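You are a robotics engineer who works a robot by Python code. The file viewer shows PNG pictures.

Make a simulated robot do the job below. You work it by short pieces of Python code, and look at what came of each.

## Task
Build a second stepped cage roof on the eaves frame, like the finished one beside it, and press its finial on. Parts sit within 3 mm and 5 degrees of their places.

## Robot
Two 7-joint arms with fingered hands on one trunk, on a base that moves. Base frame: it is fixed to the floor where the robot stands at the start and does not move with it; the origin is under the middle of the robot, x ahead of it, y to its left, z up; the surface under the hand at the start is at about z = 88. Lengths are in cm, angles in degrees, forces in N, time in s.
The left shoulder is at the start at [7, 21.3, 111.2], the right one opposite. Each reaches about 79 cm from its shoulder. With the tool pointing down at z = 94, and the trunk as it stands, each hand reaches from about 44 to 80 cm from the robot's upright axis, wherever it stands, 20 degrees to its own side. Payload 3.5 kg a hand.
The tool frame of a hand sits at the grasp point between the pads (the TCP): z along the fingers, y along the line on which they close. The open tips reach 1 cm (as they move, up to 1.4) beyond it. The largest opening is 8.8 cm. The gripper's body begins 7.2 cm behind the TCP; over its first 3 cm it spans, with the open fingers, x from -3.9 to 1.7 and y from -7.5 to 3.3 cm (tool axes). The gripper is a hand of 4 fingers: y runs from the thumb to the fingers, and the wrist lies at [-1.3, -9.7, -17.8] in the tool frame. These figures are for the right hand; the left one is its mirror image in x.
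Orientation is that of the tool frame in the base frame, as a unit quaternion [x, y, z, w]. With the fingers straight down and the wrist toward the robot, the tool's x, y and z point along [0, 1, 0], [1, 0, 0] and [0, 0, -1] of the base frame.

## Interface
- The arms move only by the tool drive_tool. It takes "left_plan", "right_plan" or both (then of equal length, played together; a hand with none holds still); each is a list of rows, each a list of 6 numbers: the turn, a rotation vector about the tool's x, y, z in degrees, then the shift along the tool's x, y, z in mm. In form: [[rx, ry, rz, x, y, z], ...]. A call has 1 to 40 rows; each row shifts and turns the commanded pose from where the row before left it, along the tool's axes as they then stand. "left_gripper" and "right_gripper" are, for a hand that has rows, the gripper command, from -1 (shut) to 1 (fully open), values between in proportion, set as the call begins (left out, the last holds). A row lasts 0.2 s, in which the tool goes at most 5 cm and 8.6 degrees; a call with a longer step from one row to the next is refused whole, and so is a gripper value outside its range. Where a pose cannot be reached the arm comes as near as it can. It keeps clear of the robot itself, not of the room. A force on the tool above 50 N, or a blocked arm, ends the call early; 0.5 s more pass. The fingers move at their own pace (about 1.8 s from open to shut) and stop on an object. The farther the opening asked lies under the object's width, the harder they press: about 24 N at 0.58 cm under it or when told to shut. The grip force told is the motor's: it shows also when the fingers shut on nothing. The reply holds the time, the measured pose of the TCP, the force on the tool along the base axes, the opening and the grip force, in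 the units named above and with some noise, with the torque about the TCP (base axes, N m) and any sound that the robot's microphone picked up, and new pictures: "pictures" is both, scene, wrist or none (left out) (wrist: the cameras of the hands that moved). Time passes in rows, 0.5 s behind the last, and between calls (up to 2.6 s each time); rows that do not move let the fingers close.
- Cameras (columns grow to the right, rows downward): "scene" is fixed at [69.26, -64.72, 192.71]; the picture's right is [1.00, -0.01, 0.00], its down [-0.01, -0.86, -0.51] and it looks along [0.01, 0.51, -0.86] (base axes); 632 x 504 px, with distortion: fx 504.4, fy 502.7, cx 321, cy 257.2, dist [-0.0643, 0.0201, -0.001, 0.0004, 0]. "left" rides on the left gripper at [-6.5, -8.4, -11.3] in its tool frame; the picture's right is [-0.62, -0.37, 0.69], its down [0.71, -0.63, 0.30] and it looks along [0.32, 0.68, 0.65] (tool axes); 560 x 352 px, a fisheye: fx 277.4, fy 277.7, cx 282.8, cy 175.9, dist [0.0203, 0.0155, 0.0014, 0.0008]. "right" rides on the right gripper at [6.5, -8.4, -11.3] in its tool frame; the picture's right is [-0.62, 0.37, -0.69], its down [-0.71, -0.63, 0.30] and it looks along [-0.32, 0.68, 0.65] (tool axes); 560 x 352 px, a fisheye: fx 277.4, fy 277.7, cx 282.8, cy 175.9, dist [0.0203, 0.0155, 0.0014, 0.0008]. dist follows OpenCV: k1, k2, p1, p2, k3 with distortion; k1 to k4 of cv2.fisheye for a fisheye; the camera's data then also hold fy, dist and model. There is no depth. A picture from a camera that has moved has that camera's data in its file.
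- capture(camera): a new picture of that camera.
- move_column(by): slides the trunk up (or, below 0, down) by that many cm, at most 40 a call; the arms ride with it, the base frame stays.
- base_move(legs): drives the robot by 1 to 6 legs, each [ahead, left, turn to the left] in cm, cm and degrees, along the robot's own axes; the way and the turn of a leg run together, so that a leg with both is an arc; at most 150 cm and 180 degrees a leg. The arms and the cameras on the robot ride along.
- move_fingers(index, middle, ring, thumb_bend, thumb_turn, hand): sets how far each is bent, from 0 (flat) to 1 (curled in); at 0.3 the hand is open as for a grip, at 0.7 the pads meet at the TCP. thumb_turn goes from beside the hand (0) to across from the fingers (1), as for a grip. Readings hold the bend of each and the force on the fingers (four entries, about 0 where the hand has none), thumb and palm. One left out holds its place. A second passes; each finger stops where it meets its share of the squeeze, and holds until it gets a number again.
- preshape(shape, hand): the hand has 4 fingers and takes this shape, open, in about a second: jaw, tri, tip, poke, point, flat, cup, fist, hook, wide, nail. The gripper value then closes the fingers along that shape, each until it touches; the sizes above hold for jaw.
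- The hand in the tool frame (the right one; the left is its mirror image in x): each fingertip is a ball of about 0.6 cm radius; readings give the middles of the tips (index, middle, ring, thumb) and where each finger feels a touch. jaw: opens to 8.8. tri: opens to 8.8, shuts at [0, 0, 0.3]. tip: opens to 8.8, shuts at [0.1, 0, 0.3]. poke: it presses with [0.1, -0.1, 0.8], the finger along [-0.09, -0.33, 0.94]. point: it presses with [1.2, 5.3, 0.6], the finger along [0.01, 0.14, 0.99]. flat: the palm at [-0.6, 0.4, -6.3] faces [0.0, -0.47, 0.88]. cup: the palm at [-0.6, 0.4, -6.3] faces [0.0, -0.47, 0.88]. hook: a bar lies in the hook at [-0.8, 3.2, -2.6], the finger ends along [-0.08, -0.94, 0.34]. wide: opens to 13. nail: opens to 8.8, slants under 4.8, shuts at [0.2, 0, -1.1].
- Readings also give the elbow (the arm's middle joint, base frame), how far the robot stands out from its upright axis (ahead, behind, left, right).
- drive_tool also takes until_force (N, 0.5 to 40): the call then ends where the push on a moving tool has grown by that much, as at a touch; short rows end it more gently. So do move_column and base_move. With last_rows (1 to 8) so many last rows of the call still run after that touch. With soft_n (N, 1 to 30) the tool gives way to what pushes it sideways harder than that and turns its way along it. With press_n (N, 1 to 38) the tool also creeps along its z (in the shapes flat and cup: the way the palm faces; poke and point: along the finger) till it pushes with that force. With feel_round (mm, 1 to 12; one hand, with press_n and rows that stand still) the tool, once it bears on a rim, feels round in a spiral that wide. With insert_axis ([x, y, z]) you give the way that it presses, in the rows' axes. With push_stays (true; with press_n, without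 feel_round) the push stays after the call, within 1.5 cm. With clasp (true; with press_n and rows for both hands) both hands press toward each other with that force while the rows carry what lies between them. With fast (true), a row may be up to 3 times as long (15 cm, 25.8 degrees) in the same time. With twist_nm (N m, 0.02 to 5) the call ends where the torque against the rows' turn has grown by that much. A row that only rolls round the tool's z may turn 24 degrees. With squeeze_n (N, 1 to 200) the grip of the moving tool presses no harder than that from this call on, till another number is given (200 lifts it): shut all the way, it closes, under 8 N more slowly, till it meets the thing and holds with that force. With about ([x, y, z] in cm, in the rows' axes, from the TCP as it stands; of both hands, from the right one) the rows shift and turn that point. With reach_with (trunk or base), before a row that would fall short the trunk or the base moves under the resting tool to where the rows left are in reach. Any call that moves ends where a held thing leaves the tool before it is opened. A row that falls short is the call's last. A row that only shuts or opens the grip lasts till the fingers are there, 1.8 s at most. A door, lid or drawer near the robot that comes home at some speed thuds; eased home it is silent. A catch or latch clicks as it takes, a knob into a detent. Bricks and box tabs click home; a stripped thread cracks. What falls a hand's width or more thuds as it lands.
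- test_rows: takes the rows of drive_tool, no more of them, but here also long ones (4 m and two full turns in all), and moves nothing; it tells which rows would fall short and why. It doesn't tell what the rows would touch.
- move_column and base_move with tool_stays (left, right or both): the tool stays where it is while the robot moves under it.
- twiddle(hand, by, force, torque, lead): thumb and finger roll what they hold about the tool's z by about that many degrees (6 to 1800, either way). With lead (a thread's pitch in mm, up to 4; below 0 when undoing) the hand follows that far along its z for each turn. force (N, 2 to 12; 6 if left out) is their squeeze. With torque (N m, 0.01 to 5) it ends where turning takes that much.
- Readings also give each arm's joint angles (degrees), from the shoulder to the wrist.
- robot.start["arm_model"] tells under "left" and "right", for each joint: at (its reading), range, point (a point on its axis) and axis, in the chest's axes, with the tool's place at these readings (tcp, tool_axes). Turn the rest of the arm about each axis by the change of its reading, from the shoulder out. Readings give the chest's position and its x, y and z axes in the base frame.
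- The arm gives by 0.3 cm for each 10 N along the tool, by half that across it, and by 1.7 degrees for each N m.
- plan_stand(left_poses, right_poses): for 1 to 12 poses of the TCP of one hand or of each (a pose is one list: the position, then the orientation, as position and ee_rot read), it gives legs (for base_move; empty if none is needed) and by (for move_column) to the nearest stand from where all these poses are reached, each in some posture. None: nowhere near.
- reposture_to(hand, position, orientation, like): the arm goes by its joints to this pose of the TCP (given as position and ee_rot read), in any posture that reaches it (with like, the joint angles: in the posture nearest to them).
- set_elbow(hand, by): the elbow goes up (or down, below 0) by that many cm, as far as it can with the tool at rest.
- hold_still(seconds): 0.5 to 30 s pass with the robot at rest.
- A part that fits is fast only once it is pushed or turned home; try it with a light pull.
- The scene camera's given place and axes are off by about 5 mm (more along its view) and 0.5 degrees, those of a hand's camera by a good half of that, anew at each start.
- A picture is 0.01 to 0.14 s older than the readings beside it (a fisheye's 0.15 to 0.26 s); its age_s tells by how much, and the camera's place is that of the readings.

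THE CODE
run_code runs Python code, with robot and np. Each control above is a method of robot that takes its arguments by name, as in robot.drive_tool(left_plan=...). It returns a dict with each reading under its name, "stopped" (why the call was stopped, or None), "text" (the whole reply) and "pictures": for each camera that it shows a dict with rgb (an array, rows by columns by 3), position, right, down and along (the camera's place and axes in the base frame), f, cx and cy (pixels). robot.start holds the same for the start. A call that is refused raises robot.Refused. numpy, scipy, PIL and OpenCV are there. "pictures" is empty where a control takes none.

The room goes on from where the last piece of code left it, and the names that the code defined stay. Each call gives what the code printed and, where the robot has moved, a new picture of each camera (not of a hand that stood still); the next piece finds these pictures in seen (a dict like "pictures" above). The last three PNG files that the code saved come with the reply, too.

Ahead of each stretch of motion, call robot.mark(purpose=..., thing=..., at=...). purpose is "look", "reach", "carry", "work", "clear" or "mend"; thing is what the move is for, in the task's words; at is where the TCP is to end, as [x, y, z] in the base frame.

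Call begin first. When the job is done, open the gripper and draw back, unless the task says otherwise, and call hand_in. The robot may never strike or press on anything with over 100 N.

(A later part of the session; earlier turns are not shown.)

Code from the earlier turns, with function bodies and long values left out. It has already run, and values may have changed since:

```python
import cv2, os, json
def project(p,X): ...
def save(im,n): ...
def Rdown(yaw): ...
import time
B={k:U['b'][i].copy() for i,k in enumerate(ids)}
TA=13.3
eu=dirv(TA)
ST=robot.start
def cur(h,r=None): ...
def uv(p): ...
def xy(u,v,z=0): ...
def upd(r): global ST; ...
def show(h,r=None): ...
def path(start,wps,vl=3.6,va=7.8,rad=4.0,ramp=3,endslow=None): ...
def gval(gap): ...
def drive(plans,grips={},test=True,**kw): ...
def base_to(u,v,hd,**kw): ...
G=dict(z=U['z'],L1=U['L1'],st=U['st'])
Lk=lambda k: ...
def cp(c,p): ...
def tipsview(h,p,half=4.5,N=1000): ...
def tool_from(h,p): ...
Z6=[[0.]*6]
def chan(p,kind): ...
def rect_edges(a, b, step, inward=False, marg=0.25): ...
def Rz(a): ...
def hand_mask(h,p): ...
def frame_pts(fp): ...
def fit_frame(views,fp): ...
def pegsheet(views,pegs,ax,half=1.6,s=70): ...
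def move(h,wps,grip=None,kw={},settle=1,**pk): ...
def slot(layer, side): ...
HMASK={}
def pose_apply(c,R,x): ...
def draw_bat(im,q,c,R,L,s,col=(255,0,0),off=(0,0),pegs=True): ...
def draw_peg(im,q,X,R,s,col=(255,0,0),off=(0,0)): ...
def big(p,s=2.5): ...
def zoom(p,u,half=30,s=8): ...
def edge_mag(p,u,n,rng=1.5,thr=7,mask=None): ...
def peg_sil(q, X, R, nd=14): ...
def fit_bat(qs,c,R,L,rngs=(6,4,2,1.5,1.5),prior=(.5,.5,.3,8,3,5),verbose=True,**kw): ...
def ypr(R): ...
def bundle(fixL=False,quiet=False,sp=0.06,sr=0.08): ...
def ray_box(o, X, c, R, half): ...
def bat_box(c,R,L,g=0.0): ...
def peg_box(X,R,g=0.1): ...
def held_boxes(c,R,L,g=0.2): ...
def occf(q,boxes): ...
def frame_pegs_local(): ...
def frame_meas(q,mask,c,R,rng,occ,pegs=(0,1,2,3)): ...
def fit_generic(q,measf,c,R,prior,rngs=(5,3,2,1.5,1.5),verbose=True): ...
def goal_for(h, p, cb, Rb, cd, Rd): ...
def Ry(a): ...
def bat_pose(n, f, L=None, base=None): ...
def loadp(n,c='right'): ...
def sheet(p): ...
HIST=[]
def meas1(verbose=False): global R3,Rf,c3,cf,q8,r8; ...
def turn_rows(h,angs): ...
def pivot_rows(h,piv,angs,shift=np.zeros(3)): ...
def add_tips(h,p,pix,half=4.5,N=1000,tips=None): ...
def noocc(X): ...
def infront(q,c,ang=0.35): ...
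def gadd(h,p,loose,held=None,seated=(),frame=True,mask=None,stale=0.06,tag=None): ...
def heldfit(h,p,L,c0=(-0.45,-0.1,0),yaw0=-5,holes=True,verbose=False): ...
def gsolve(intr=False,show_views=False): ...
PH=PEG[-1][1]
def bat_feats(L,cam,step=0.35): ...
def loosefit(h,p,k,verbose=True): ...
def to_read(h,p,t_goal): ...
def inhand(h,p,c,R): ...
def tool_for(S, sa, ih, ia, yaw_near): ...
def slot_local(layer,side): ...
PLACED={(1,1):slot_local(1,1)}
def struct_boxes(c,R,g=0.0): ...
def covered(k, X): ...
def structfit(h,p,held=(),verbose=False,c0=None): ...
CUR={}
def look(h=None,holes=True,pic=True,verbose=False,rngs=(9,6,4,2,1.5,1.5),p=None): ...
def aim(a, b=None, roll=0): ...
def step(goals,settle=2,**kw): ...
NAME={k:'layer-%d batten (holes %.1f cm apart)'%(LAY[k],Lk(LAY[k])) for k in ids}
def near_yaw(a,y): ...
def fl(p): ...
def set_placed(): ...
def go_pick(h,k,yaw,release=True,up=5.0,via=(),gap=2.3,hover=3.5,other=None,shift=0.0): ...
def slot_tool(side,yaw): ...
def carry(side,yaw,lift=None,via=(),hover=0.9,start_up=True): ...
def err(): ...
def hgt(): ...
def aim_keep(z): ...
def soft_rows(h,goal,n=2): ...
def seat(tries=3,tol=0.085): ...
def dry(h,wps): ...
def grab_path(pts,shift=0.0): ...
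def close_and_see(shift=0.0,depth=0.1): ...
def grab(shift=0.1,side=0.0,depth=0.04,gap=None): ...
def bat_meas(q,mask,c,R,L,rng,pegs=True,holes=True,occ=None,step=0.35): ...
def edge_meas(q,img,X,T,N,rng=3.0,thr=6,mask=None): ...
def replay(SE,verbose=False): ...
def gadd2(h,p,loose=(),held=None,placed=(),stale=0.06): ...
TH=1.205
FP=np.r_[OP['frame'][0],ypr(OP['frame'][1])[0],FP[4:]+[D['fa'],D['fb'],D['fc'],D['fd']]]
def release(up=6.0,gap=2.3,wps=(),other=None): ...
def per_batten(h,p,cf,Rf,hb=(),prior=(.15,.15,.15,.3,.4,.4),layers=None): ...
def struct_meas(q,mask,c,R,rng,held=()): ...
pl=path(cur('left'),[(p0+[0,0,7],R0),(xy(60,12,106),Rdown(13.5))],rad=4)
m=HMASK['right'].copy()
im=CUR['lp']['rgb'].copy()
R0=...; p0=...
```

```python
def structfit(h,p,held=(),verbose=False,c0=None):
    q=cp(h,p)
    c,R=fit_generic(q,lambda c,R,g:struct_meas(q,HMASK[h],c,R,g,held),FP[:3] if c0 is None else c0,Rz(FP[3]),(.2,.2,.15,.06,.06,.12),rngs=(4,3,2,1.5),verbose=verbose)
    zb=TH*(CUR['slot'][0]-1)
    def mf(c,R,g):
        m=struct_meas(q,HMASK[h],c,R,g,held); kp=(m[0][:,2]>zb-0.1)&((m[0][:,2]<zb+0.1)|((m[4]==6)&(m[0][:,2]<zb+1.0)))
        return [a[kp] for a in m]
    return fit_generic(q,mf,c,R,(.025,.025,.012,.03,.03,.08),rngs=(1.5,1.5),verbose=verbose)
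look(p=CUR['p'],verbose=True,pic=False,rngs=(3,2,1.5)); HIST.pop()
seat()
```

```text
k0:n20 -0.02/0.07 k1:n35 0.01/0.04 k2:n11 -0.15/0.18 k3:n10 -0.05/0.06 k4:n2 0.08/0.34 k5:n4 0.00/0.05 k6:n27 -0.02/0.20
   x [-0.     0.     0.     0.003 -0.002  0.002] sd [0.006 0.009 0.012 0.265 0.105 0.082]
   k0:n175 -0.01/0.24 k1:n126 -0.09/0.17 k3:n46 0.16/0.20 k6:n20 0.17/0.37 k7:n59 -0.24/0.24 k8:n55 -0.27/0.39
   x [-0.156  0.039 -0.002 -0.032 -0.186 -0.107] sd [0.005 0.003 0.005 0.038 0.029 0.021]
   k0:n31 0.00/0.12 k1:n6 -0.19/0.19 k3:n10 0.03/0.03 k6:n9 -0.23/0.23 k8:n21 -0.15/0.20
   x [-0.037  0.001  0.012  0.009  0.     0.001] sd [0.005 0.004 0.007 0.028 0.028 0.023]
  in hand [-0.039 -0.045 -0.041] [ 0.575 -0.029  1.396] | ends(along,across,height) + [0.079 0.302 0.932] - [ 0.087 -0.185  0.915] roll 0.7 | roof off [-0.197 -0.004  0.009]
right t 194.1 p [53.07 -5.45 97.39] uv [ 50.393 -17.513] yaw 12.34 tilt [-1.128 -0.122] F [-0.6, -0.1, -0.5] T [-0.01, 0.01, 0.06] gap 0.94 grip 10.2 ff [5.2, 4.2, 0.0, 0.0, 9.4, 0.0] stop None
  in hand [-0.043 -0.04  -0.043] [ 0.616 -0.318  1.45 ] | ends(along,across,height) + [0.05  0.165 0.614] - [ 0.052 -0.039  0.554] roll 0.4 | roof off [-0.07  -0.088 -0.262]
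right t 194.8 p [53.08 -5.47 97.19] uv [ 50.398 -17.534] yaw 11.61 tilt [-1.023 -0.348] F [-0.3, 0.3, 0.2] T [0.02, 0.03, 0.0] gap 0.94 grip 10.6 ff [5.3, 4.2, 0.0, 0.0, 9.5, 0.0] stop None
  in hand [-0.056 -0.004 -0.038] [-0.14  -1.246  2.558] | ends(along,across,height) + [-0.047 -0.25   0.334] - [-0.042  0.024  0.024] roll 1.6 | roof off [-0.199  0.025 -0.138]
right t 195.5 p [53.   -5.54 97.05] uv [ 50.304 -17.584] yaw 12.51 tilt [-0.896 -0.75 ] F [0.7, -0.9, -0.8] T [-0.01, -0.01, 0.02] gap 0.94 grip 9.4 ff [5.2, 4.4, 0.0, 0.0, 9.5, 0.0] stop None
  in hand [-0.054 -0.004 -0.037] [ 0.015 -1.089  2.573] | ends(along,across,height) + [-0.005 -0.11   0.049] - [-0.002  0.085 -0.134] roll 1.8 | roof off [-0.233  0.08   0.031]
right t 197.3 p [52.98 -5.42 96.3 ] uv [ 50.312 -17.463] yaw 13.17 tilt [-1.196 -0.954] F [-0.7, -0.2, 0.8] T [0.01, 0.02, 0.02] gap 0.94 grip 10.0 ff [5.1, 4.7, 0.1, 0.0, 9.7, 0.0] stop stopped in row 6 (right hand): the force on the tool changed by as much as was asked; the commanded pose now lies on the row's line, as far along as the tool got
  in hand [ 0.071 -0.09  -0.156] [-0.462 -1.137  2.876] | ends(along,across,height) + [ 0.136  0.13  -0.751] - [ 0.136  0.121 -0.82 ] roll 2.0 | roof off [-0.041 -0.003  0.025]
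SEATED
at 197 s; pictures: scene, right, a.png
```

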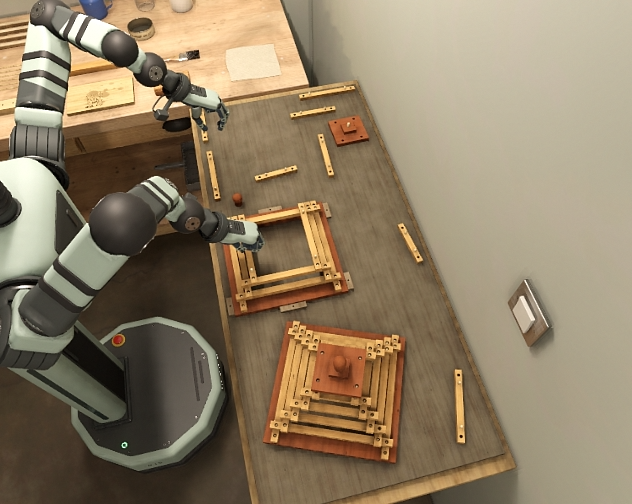

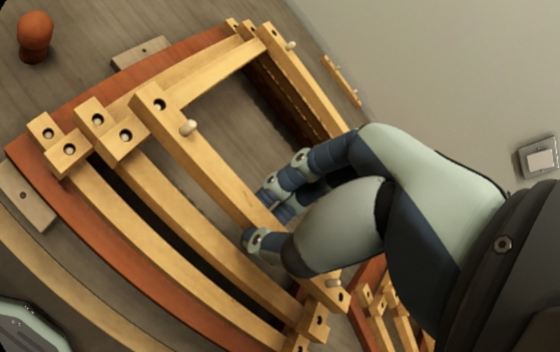

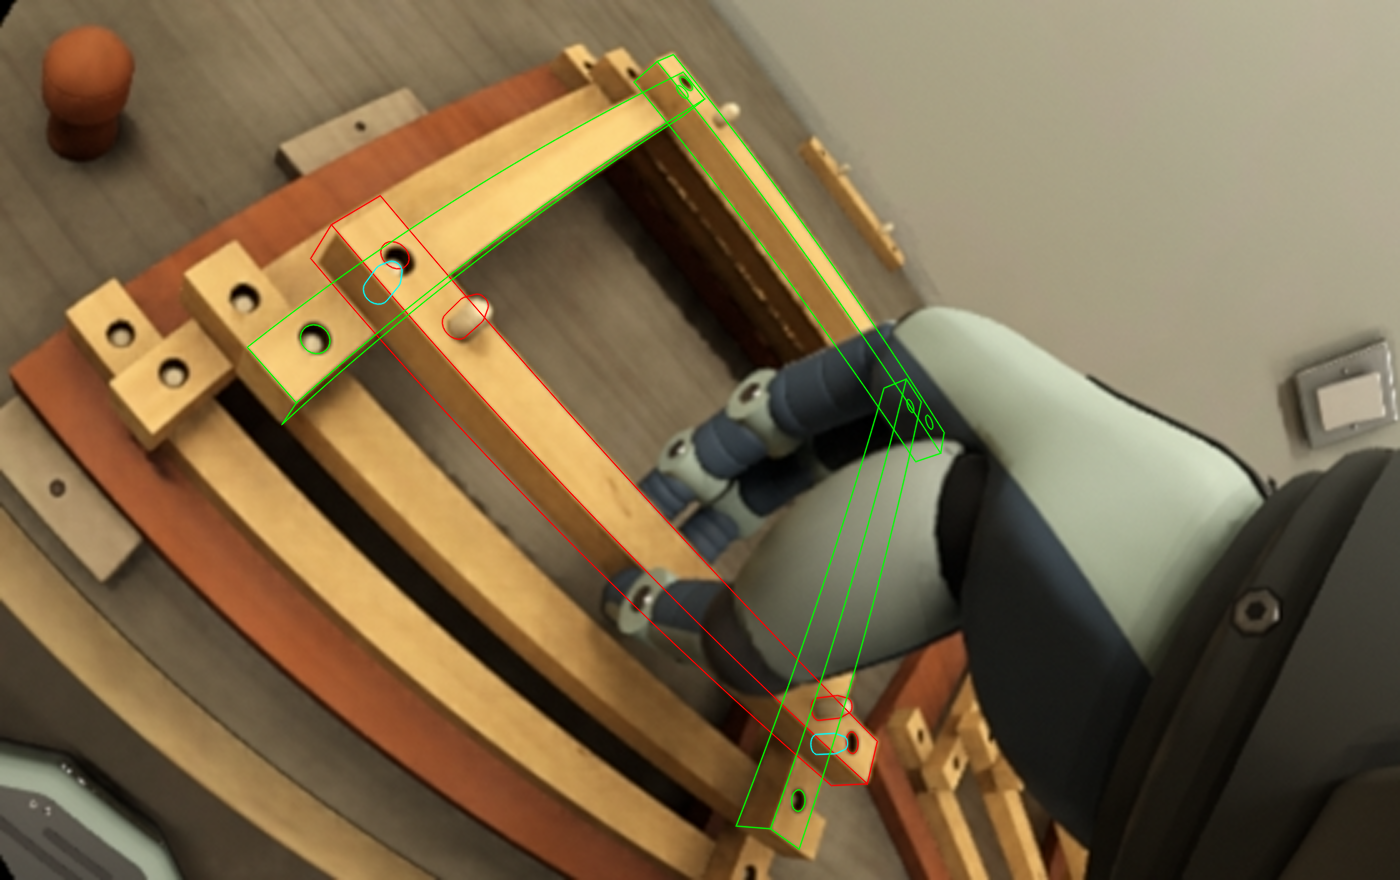

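```python
def seat(tries=3,tol=0.085):
    for i in range(tries):
        if err()<=tol and hgt()<0.6: break
        if i and err()<=0.15: break
        step(soft_rows(CUR['h'],aim_keep(0.3 if i==0 else min(0.25,hgt()))),settle=1); look(pic=False,rngs=(5,3,2,1.5,1.5))
    h0=hgt(); zs=[z for z in (0.1,-0.12,-0.4,-0.7,-1.0,-1.1) if z<h0-0.04]
    step([aim_keep(z) for z in zs],settle=1,until_force=3); look(holes=False,rngs=(2.5,2,1.5,1.5))
    ok=max(e[2] for e in CUR['ends'])<-0.6
    print('SEATED' if ok else 'NOT SEATED'); return ok
look(holes=False,rngs=(2.5,2,1.5),p=CUR['p'],pic=False) if False else None
set_placed(); p0,R0=cur('right')
robot.mark(purpose='clear',thing=CUR['name'],at=fl(xy(50,-44,118)))
drive({'right':Z6},{'right':gval(2.3)},test=False)
pr=path(cur('right'),[(p0+[0,0,10],R0),(xy(50,-44,118),Rdown(TA))],rad=5)
go_pick('left',2,13,release=False,other={'right':pr})
```

```text
right t 198.8 p [52.98 -5.42 96.29] uv [ 50.312 -17.463] yaw 13.17 tilt [-1.196 -0.954] F [0.8, -0.2, -0.2] T [0.0, 0.0, 0.0] gap 2.32 grip 0.0 ff [0.1, 0.1, 0.0, 0.1, 0.0, 0.1] stop None
left t 201.9 p [41.37 21.36 93.82] uv [45.174 11.27 ] yaw 13.07 tilt [0.214 0.269] F [-0.3, -0.3, 0.2] T [-0.03, 0.02, 0.02] gap 2.28 grip 0.1 ff [0.0, 0.0, 0.1, 0.1, 0.0, 0.0] stop None
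right t 201.9 p [ 58.98 -31.59 118.  ] uv [ 50.131 -44.311] yaw 13.65 tilt [-0.322 -0.039] F [-0.2, 0.0, 0.0] T [0.01, -0.06, -0.01] gap 2.32 grip 0.0 ff [0.0, 0.1, 0.1, 0.0, 0.0, 0.0] stop None
loose 2 [41.444 21.307 90.274] [-76.747  -0.136   0.053] was [ 41.429  21.342 -76.768]
at 202 s; pictures: scene, right, left, a.png
```

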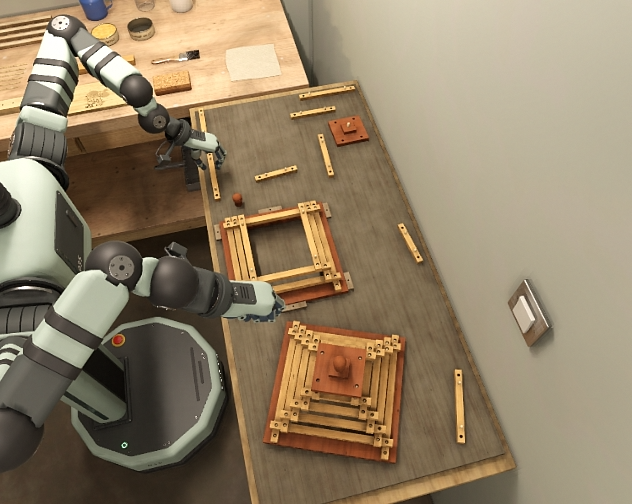

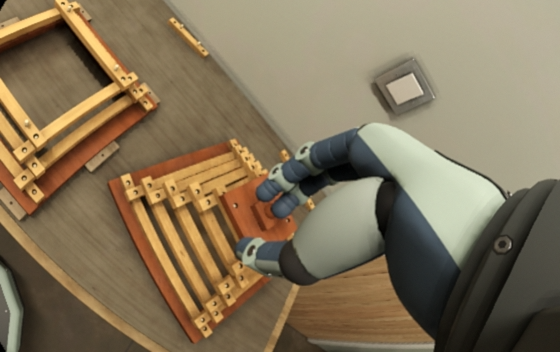

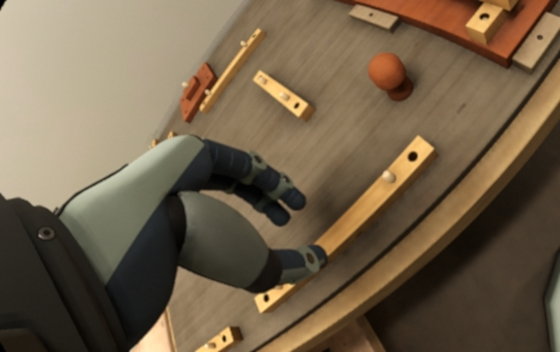

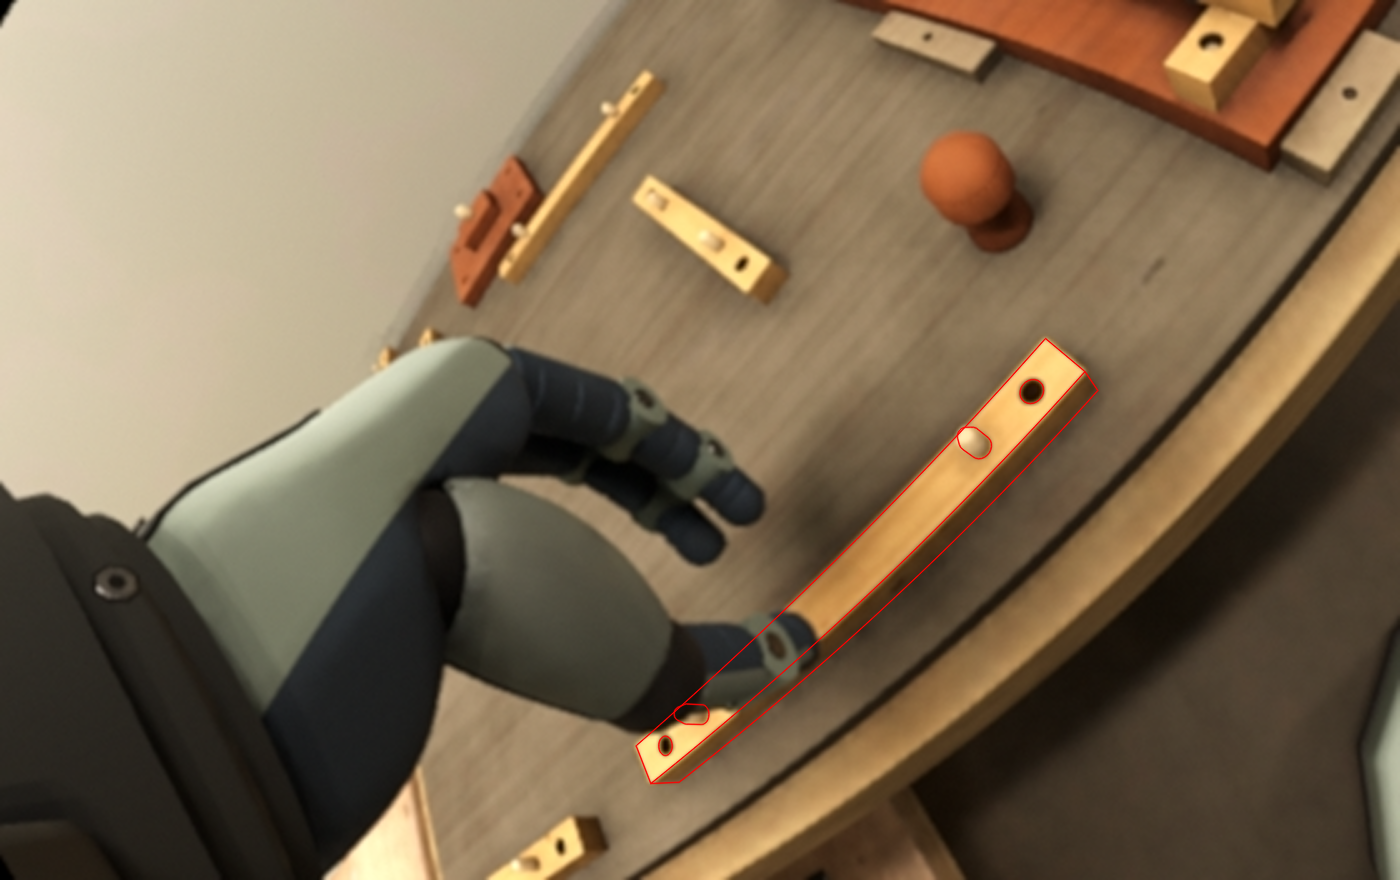

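```python
if grab(depth=0.0,shift=-0.4):
    p0,R0=cur('left')
    carry(-1,-77,start_up=False,via=[(p0+[0,0,5.5]+0.5*eu,R0),(xy(53,7,102.5),Rdown(-10))])
    look(p=CUR['p'],verbose=True,pic=False,rngs=(3,2,1.5)); HIST.pop()
```

```text
left t 204.3 p [41.52 21.06 90.23] uv [45.251 10.943] yaw 13.65 tilt [ 0.039 -0.322] F [0.2, 0.0, 0.2] T [0.0, 0.02, -0.04] gap 2.29 grip 0.0 ff [0.0, 0.0, 0.0, 0.1, 0.0, 0.1] stop stopped in row 6 (left hand): the force on the tool changed by as much as was asked; the commanded pose now lies on the row's line, as far along as the tool got
left t 206.2 p [41.53 21.08 90.2 ] uv [45.266 10.961] yaw 13.65 tilt [-0.032 -0.412] F [-0.3, 0.4, 1.7] T [-0.02, 0.02, -0.02] gap 1.0 grip 9.8 ff [5.5, 3.7, 0.1, 0.0, 10.3, 0.1] stop None
  in hand [0.432 0.062 0.014] [-1.016 -0.346  0.774] [[-0.69, 0.98, 0.31], [0.79, 1.07, 0.29], [2.09, -0.57, -5.33], [0.03, -1.11, 0.19]]
left t 211.1 p [ 60.84 -10.03  99.34] uv [ 56.901 -23.757] yaw -76.22 tilt [-0.555 -0.182] F [0.1, -0.2, 0.3] T [0.0, -0.02, -0.02] gap 1.01 grip 10.1 ff [5.3, 4.2, 0.0, 0.0, 9.6, 0.1] stop None
  in hand [0.466 0.076 0.01 ] [-1.644 -1.214  1.517] | ends(along,across,height) + [-0.07  -0.355  1.066] - [-0.067 -0.145  0.846] roll 1.0 | roof off [0.002 0.017 0.122]
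   k0:n16 0.02/0.06 k1:n29 -0.02/0.07 k2:n22 0.00/0.10 k3:n9 -0.04/0.11 k4:n4 -0.09/0.14 k5:n4 0.03/0.03 k6:n13 0.03/0.27
   x [ 0.    -0.    -0.     0.001 -0.001  0.001] sd [0.004 0.014 0.018 0.278 0.14  0.106]
   k0:n82 -0.45/0.47 k1:n39 0.00/0.10 k3:n15 0.34/0.36 k6:n10 0.30/0.35 k7:n21 -0.32/0.33 k8:n15 -0.17/0.22
   x [ 0.012 -0.014  0.11  -0.042 -0.141  0.076] sd [0.005 0.013 0.011 0.056 0.039 0.03 ]
   k0:n31 0.24/0.28 k1:n35 0.14/0.18 k6:n10 0.06/0.17
   x [-0.006  0.03   0.012 -0.003  0.007 -0.078] sd [0.004 0.011 0.008 0.029 0.028 0.033]
  in hand [0.466 0.076 0.01 ] [-1.643 -1.216  1.518] | ends(along,across,height) + [-0.07  -0.355  1.066] - [-0.067 -0.145  0.846] roll 1.0 | roof off [0.002 0.017 0.122]
at 211 s; pictures: scene, left, a.png
```

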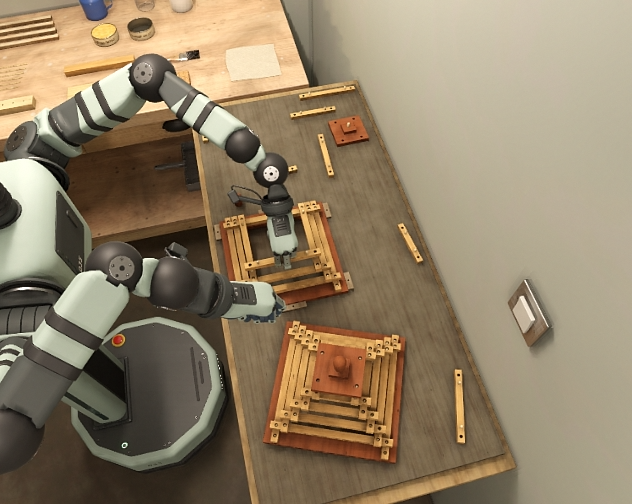

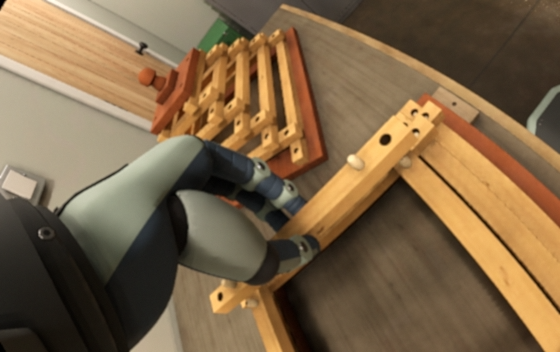

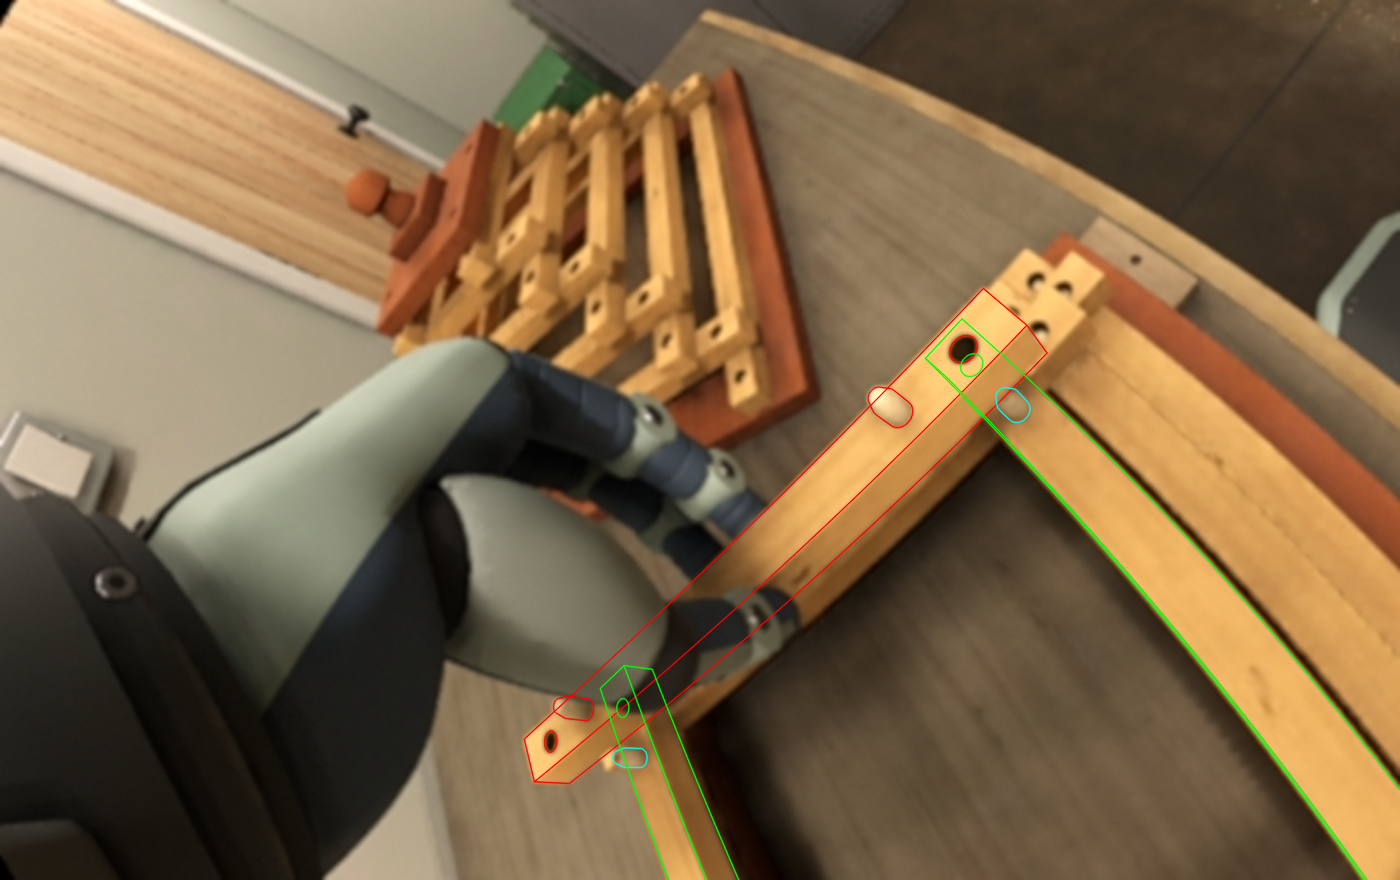

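```python
def pegzoom(name='b.png'):
    p=CUR['p']; q=cp(CUR['h'],p); L=Lk(CUR['slot'][0]); out=[]
    for e in (1,-1):
        X=CUR['cs']+CUR['Rs']@[e*L/2,0,-TH]; im,off=zoom(p,project(q,X+[0,0,.5])[0],24,14); im0=im.copy()
        draw_peg(im,q,X,CUR['Rs'],14,(0,255,255),off); out.append(im)
    save(np.hstack(out),name)
pegzoom('a.png')
```

```text
at 211 s; pictures: a.png
```

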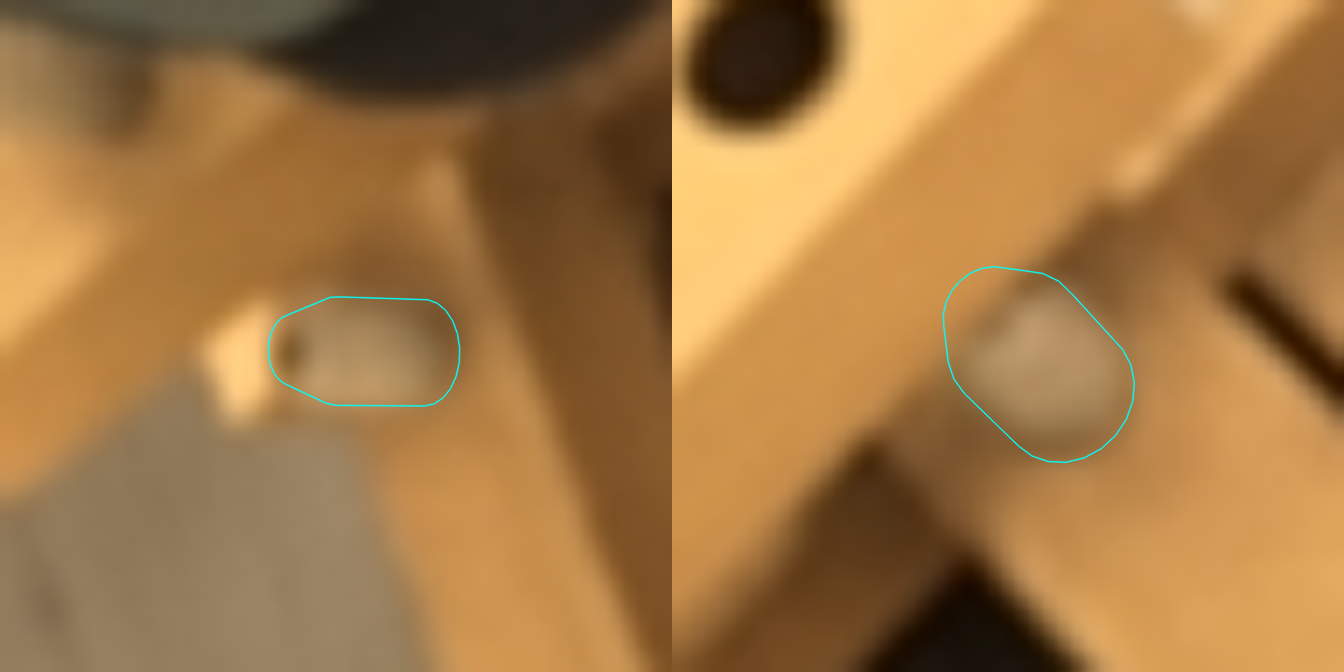

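```python
seat()
```

```text
left t 212.2 p [60.83 -9.88 98.72] uv [ 56.926 -23.609] yaw -75.29 tilt [-0.425 -0.286] F [-0.6, 1.0, 0.3] T [0.02, 0.01, 0.0] gap 1.01 grip 10.1 ff [5.4, 4.3, 0.0, 0.0, 9.7, 0.0] stop None
  in hand [0.465 0.071 0.005] [-1.662 -1.184  1.869] | ends(along,across,height) + [0.019 0.118 0.406] - [0.02  0.089 0.233] roll 1.4 | roof off [-0.025 -0.015 -0.039]
left t 214.1 p [60.82 -9.96 97.45] uv [ 56.897 -23.684] yaw -75.29 tilt [-0.425 -0.286] F [-0.3, 0.3, 0.3] T [-0.02, -0.05, 0.01] gap 1.0 grip 9.7 ff [5.8, 4.5, 0.0, 0.1, 9.7, 0.0] stop stopped in row 7 (left hand): the force on the tool changed by as much as was asked; the commanded pose now lies on the row's line, as far along as the tool got
  in hand [ 0.489  0.058 -0.028] [-2.138 -0.056  1.275] | ends(along,across,height) + [-0.021  0.044 -0.946] - [-0.02   0.109 -0.829] roll 0.9 | roof off [-0.043  0.1    0.053]
SEATED
at 214 s; pictures: scene, left, a.png
```

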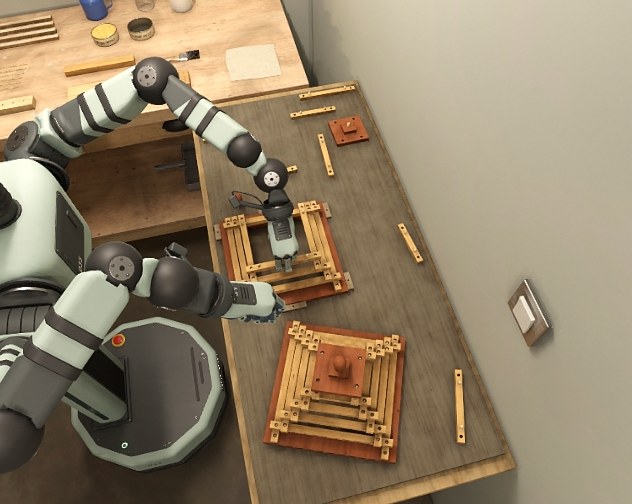

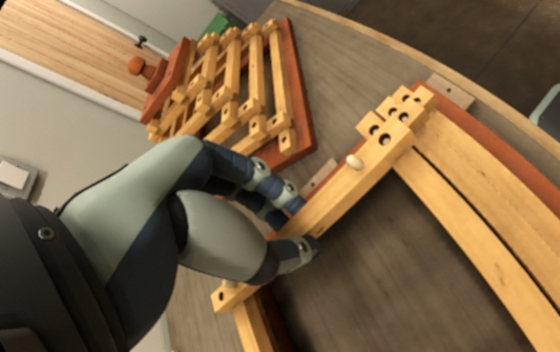

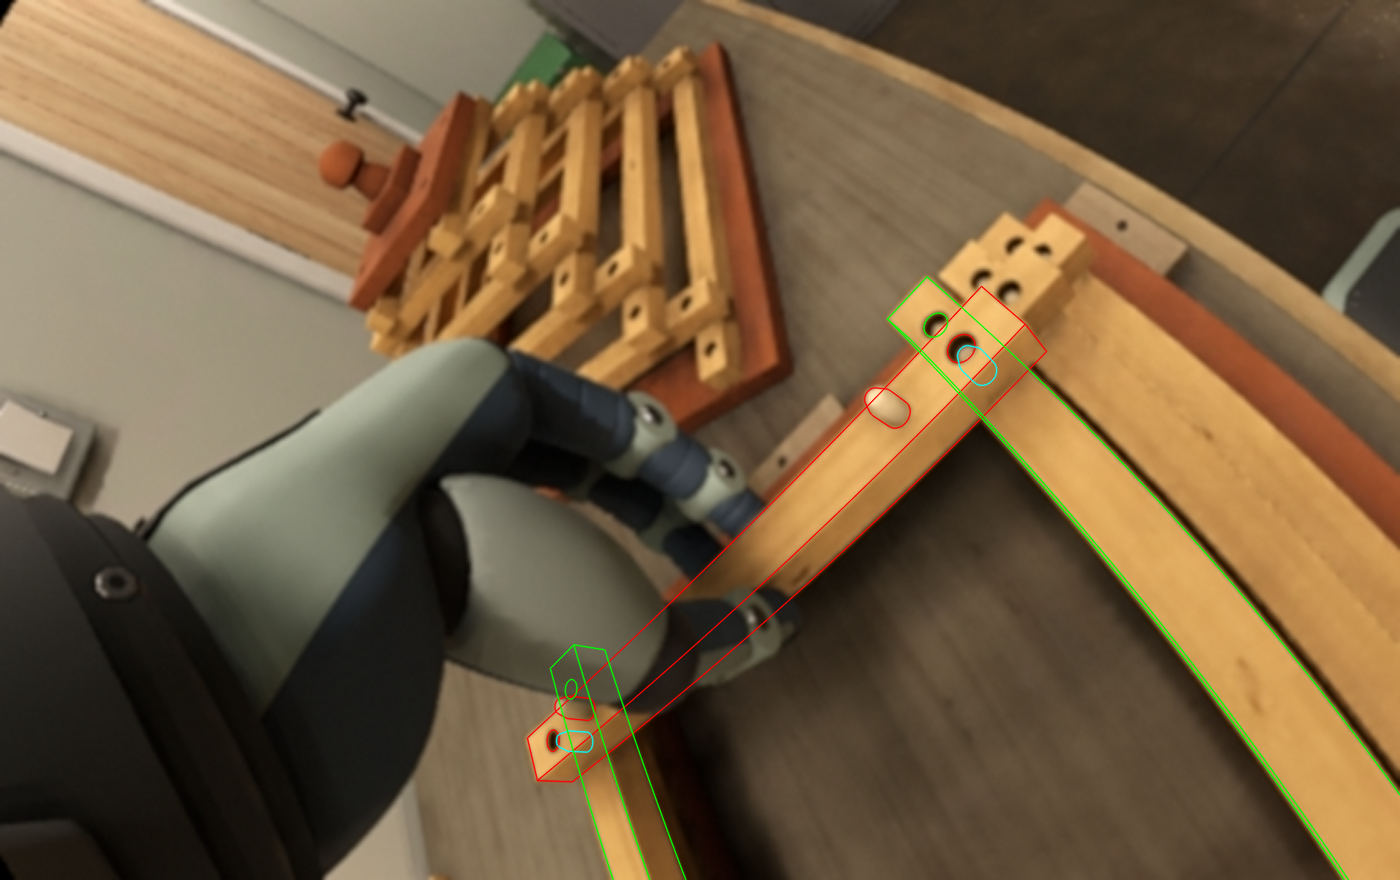

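```python
def rel_test(h,wps,stand,dz=0):
    bx,by,bh=ST['robot x, y, heading']; s=xy(stand[0],stand[1]); D=Rz(bh-stand[2])
    w=[(D@(np.array(p,float)-s)+[bx,by,-dz],D@R) for p,R in wps]
    return dry(h,w)
g10=np.r_[B[10][:2],G['z']]; print(B[10],uv(g10))
S6,_=slot(6,1)
t0=time.time()
for yaw in (B[10][2]-90,):
  for hd in (-25,-15,-5):
    for u in (17,20):
        row=[]
        for v in (-6,0,6):
            t=rel_test('left',[(xy(62,10,104),Rdown(yaw)),(g10+[0,0,7],Rdown(yaw)),(g10,Rdown(yaw))],(u,v,TA+hd))
            row.append('OK' if t.startswith('every') else t[t.find('(')+1:][:75])
        print(round(yaw),hd,u,row)
print(time.time()-t0)
```

```text
[71.935 53.147 16.695] [82.232 35.173]
-73 -25 17 ['row 2: the arm is stretched; short by 2.2 cm and 0.0 degrees; no clear post', 'OK', 'OK']
-73 -25 20 ['OK', 'OK', 'OK']
-73 -15 17 ['row 2: the arm is stretched; short by 3.9 cm and 0.0 degrees; no clear post', 'row 2: the arm is stretched; short by 0.5 cm and 0.0 degrees; no clear post', 'OK']
-73 -15 20 ['row 2: the arm is stretched; short by 1.0 cm and 0.0 degrees; no clear post', 'OK', 'OK']
-73 -5 17 ['row 2: the arm is stretched; short by 6.1 cm and 0.0 degrees; no clear post', 'row 2: the arm is stretched; short by 3.4 cm and 0.0 degrees; no clear post', 'row 2: the arm is stretched; short by 1.0 cm and 0.0 degrees; no clear post']
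-73 -5 20 ['row 2: the arm is stretched; short by 3.0 cm and 0.0 degrees; no clear post', 'row 3: the arm is stretched; short by 5.8 cm and 0.0 degrees; the last pose', 'OK']
6.961580038070679
at 214 s; pictures: scene
```

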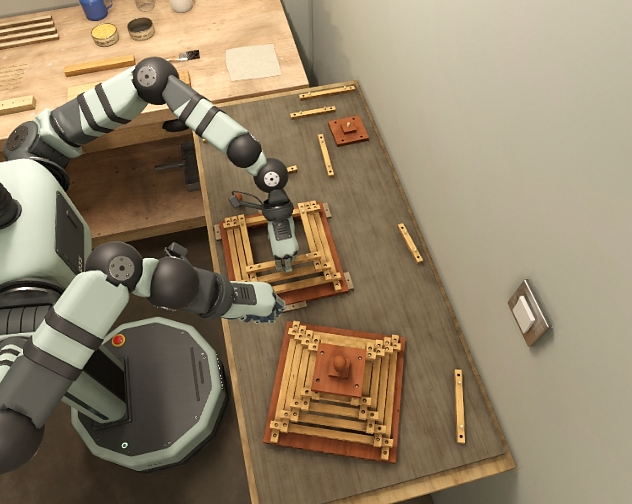

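```python
g8=np.r_[B[8][:2],G['z']]
for stand in ((18.5,2,TA-22),(18.5,1,TA-25),(19,3,TA-20)):
    print(stand)
    print('  10',rel_test('left',[(xy(62,10,104),Rdown(-73)),(g10+[0,0,9],Rdown(-73)),(g10-[0,0,.3]+1.5*eu,Rdown(-73)),(g10+[0,0,12],Rdown(-73)),(slot(6,1)[0]+[0,0,5],Rdown(-77)),(slot(6,1)[0],Rdown(-77))],stand)[:150])
    for s in (1,-1):
        print('  8',s,rel_test('left',[(g8+[0,0,12],Rdown(11)),(g8,Rdown(11)),(g8+[0,0,13],Rdown(11)),(slot(7,s)[0]+[0,0,5],Rdown(16)),(slot(7,s)[0],Rdown(16))],stand)[:150])
```

```text
(18.5, 2, -8.7)
  10 every row is in reach
  8 1 every row is in reach
  8 -1 left hand would fall short: row 4, 5 (row 4: the arm would meet the robot's body; short by 1.2 cm and 0.0 degrees; the last pose is in reach with the 
(18.5, 1, -11.7)
  10 every row is in reach
  8 1 every row is in reach
  8 -1 every row is in reach
(19, 3, -6.699999999999999)
  10 every row is in reach
  8 1 every row is in reach
  8 -1 left hand would fall short: row 4, 5 (row 4: the arm would meet the robot's body; short by 3.5 cm and 0.0 degrees; the last pose is in reach with the
at 214 s; pictures: scene
```

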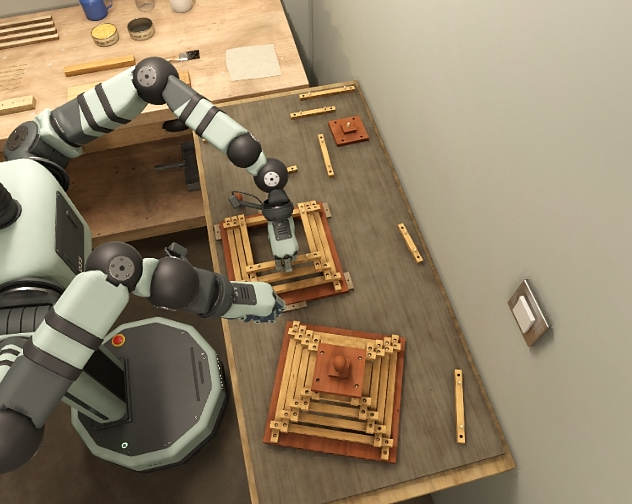

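```python
release(6.5,wps=[(xy(53,22,104.5),Rdown(TA-49))])
robot.mark(purpose='reach',thing=NAME[10],at=fl(g10))
base_to(18.5,1.5,TA-24); show('left'); show('right')
go_pick('left',10,-73,release=False)
```

```text
left t 215.4 p [60.83 -9.93 97.44] uv [ 56.914 -23.658] yaw -75.29 tilt [-0.425 -0.286] F [0.1, 0.0, 0.5] T [0.02, -0.03, -0.01] gap 2.2 grip 0.1 ff [0.1, 0.0, 0.0, 0.0, 0.0, 0.1] stop None
left t 219.9 p [ 46.58  33.62 104.27] uv [53.065 22.003] yaw -35.74 tilt [-0.154  0.05 ] F [0.5, -0.4, -0.3] T [-0.03, -0.01, -0.03] gap 2.25 grip 0.1 ff [0.0, 0.0, 0.0, 0.1, 0.0, 0.0] stop None
leg [  9.4  21.8 -23.7] base [17.69, 6.22, -10.3] [18.646  1.984] None
left t 222.3 p [ 72.11  36.47 104.2 ] uv [78.566 18.903] yaw -59.37 tilt [-0.111 -0.03 ] F [0.5, -0.3, 0.1] T [0.01, 0.03, 0.0] gap 2.25 grip 0.2 ff [0.0, 0.1, 0.0, 0.1, 0.0, 0.1] stop None
right t 222.3 p [ 57.41 -28.22 117.95] uv [ 49.378 -40.67 ] yaw -10.14 tilt [-0.278 -0.382] F [0.3, -0.8, -0.8] T [0.0, 0.0, 0.01] gap 2.32 grip 0.0 ff [0.0, 0.1, 0.0, 0.0, 0.0, 0.1] stop None
left t 224.7 p [71.94 53.17 93.76] uv [82.242 35.194] yaw -73.09 tilt [-0.277  0.306] F [-0.2, 0.6, 0.0] T [-0.02, -0.02, 0.01] gap 2.25 grip 0.1 ff [0.0, 0.0, 0.0, 0.0, 0.0, 0.0] stop None
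loose 10 [72.096 52.574 90.335] [12.73   0.039 -0.007] was [71.935 53.147 16.695]
at 225 s; pictures: scene, right, left, a.png
```

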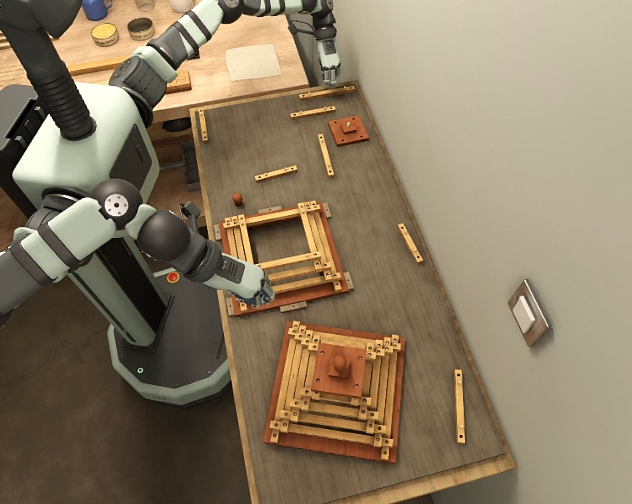

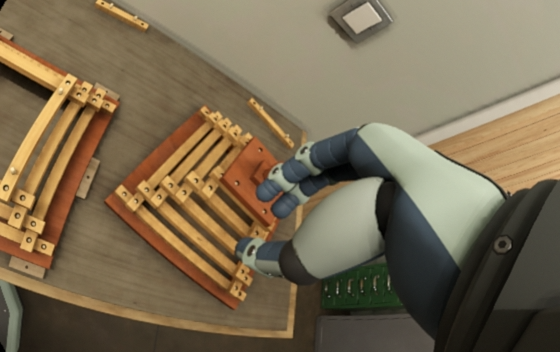

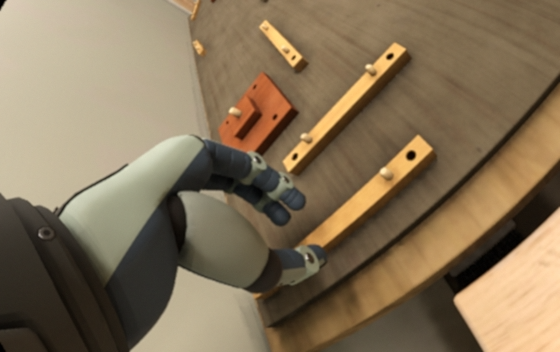

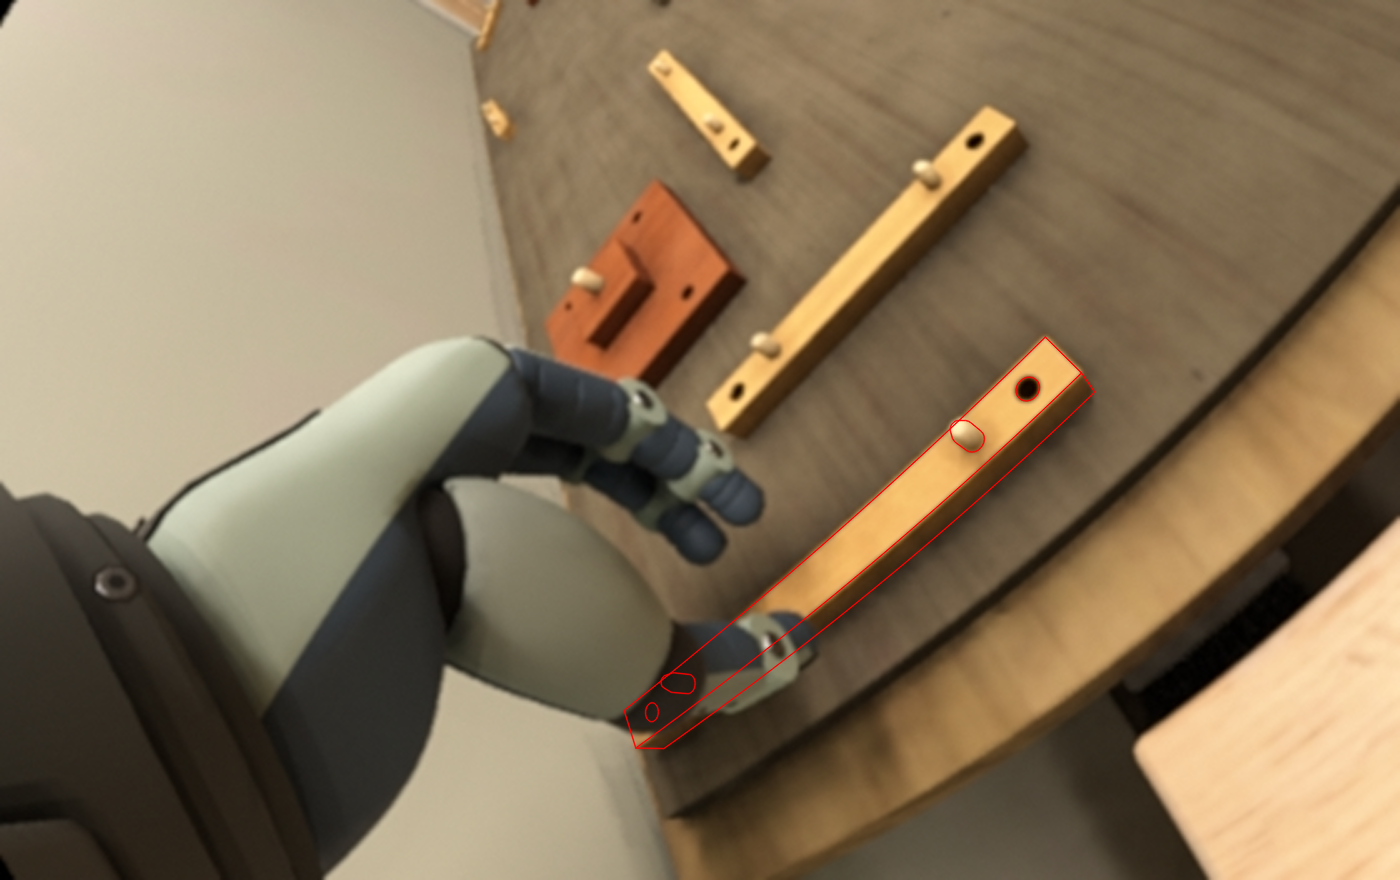

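```python
if grab(depth=0.0,shift=-0.4):
    p0,R0=cur('left')
    carry(1,-77,start_up=False,via=[(p0+[0,0,7],R0),(xy(68,10,102.5),Rdown(-77))])
    look(p=CUR['p'],verbose=True,pic=False,rngs=(3,2,1.5)); HIST.pop(); pegzoom()
```

```text
left t 226.6 p [71.78 52.32 90.19] uv [81.891 34.404] yaw -77.03 tilt [ 0.279 -0.429] F [0.2, 0.8, 2.4] T [0.0, 0.03, 0.01] gap 2.26 grip 0.0 ff [0.8, 0.1, 0.1, 0.0, 0.9, 0.1] stop None
left t 227.5 p [71.79 52.2  90.42] uv [81.873 34.285] yaw -77.26 tilt [ 0.253 -0.202] F [-0.8, -1.0, 2.0] T [-0.01, -0.02, -0.01] gap 0.43 grip 4.1 ff [2.0, 1.8, 0.1, 0.0, 3.6, 0.0] stop None
  in hand [ 0.404 -0.055  0.09 ] [-0.278 -0.213  0.163] [[-0.73, 0.97, 0.35], [0.72, 1.02, 0.38], [2.17, -0.65, -4.69], [0.01, -1.34, 0.42]]
at 228 s; pictures: scene, left, a.png
```

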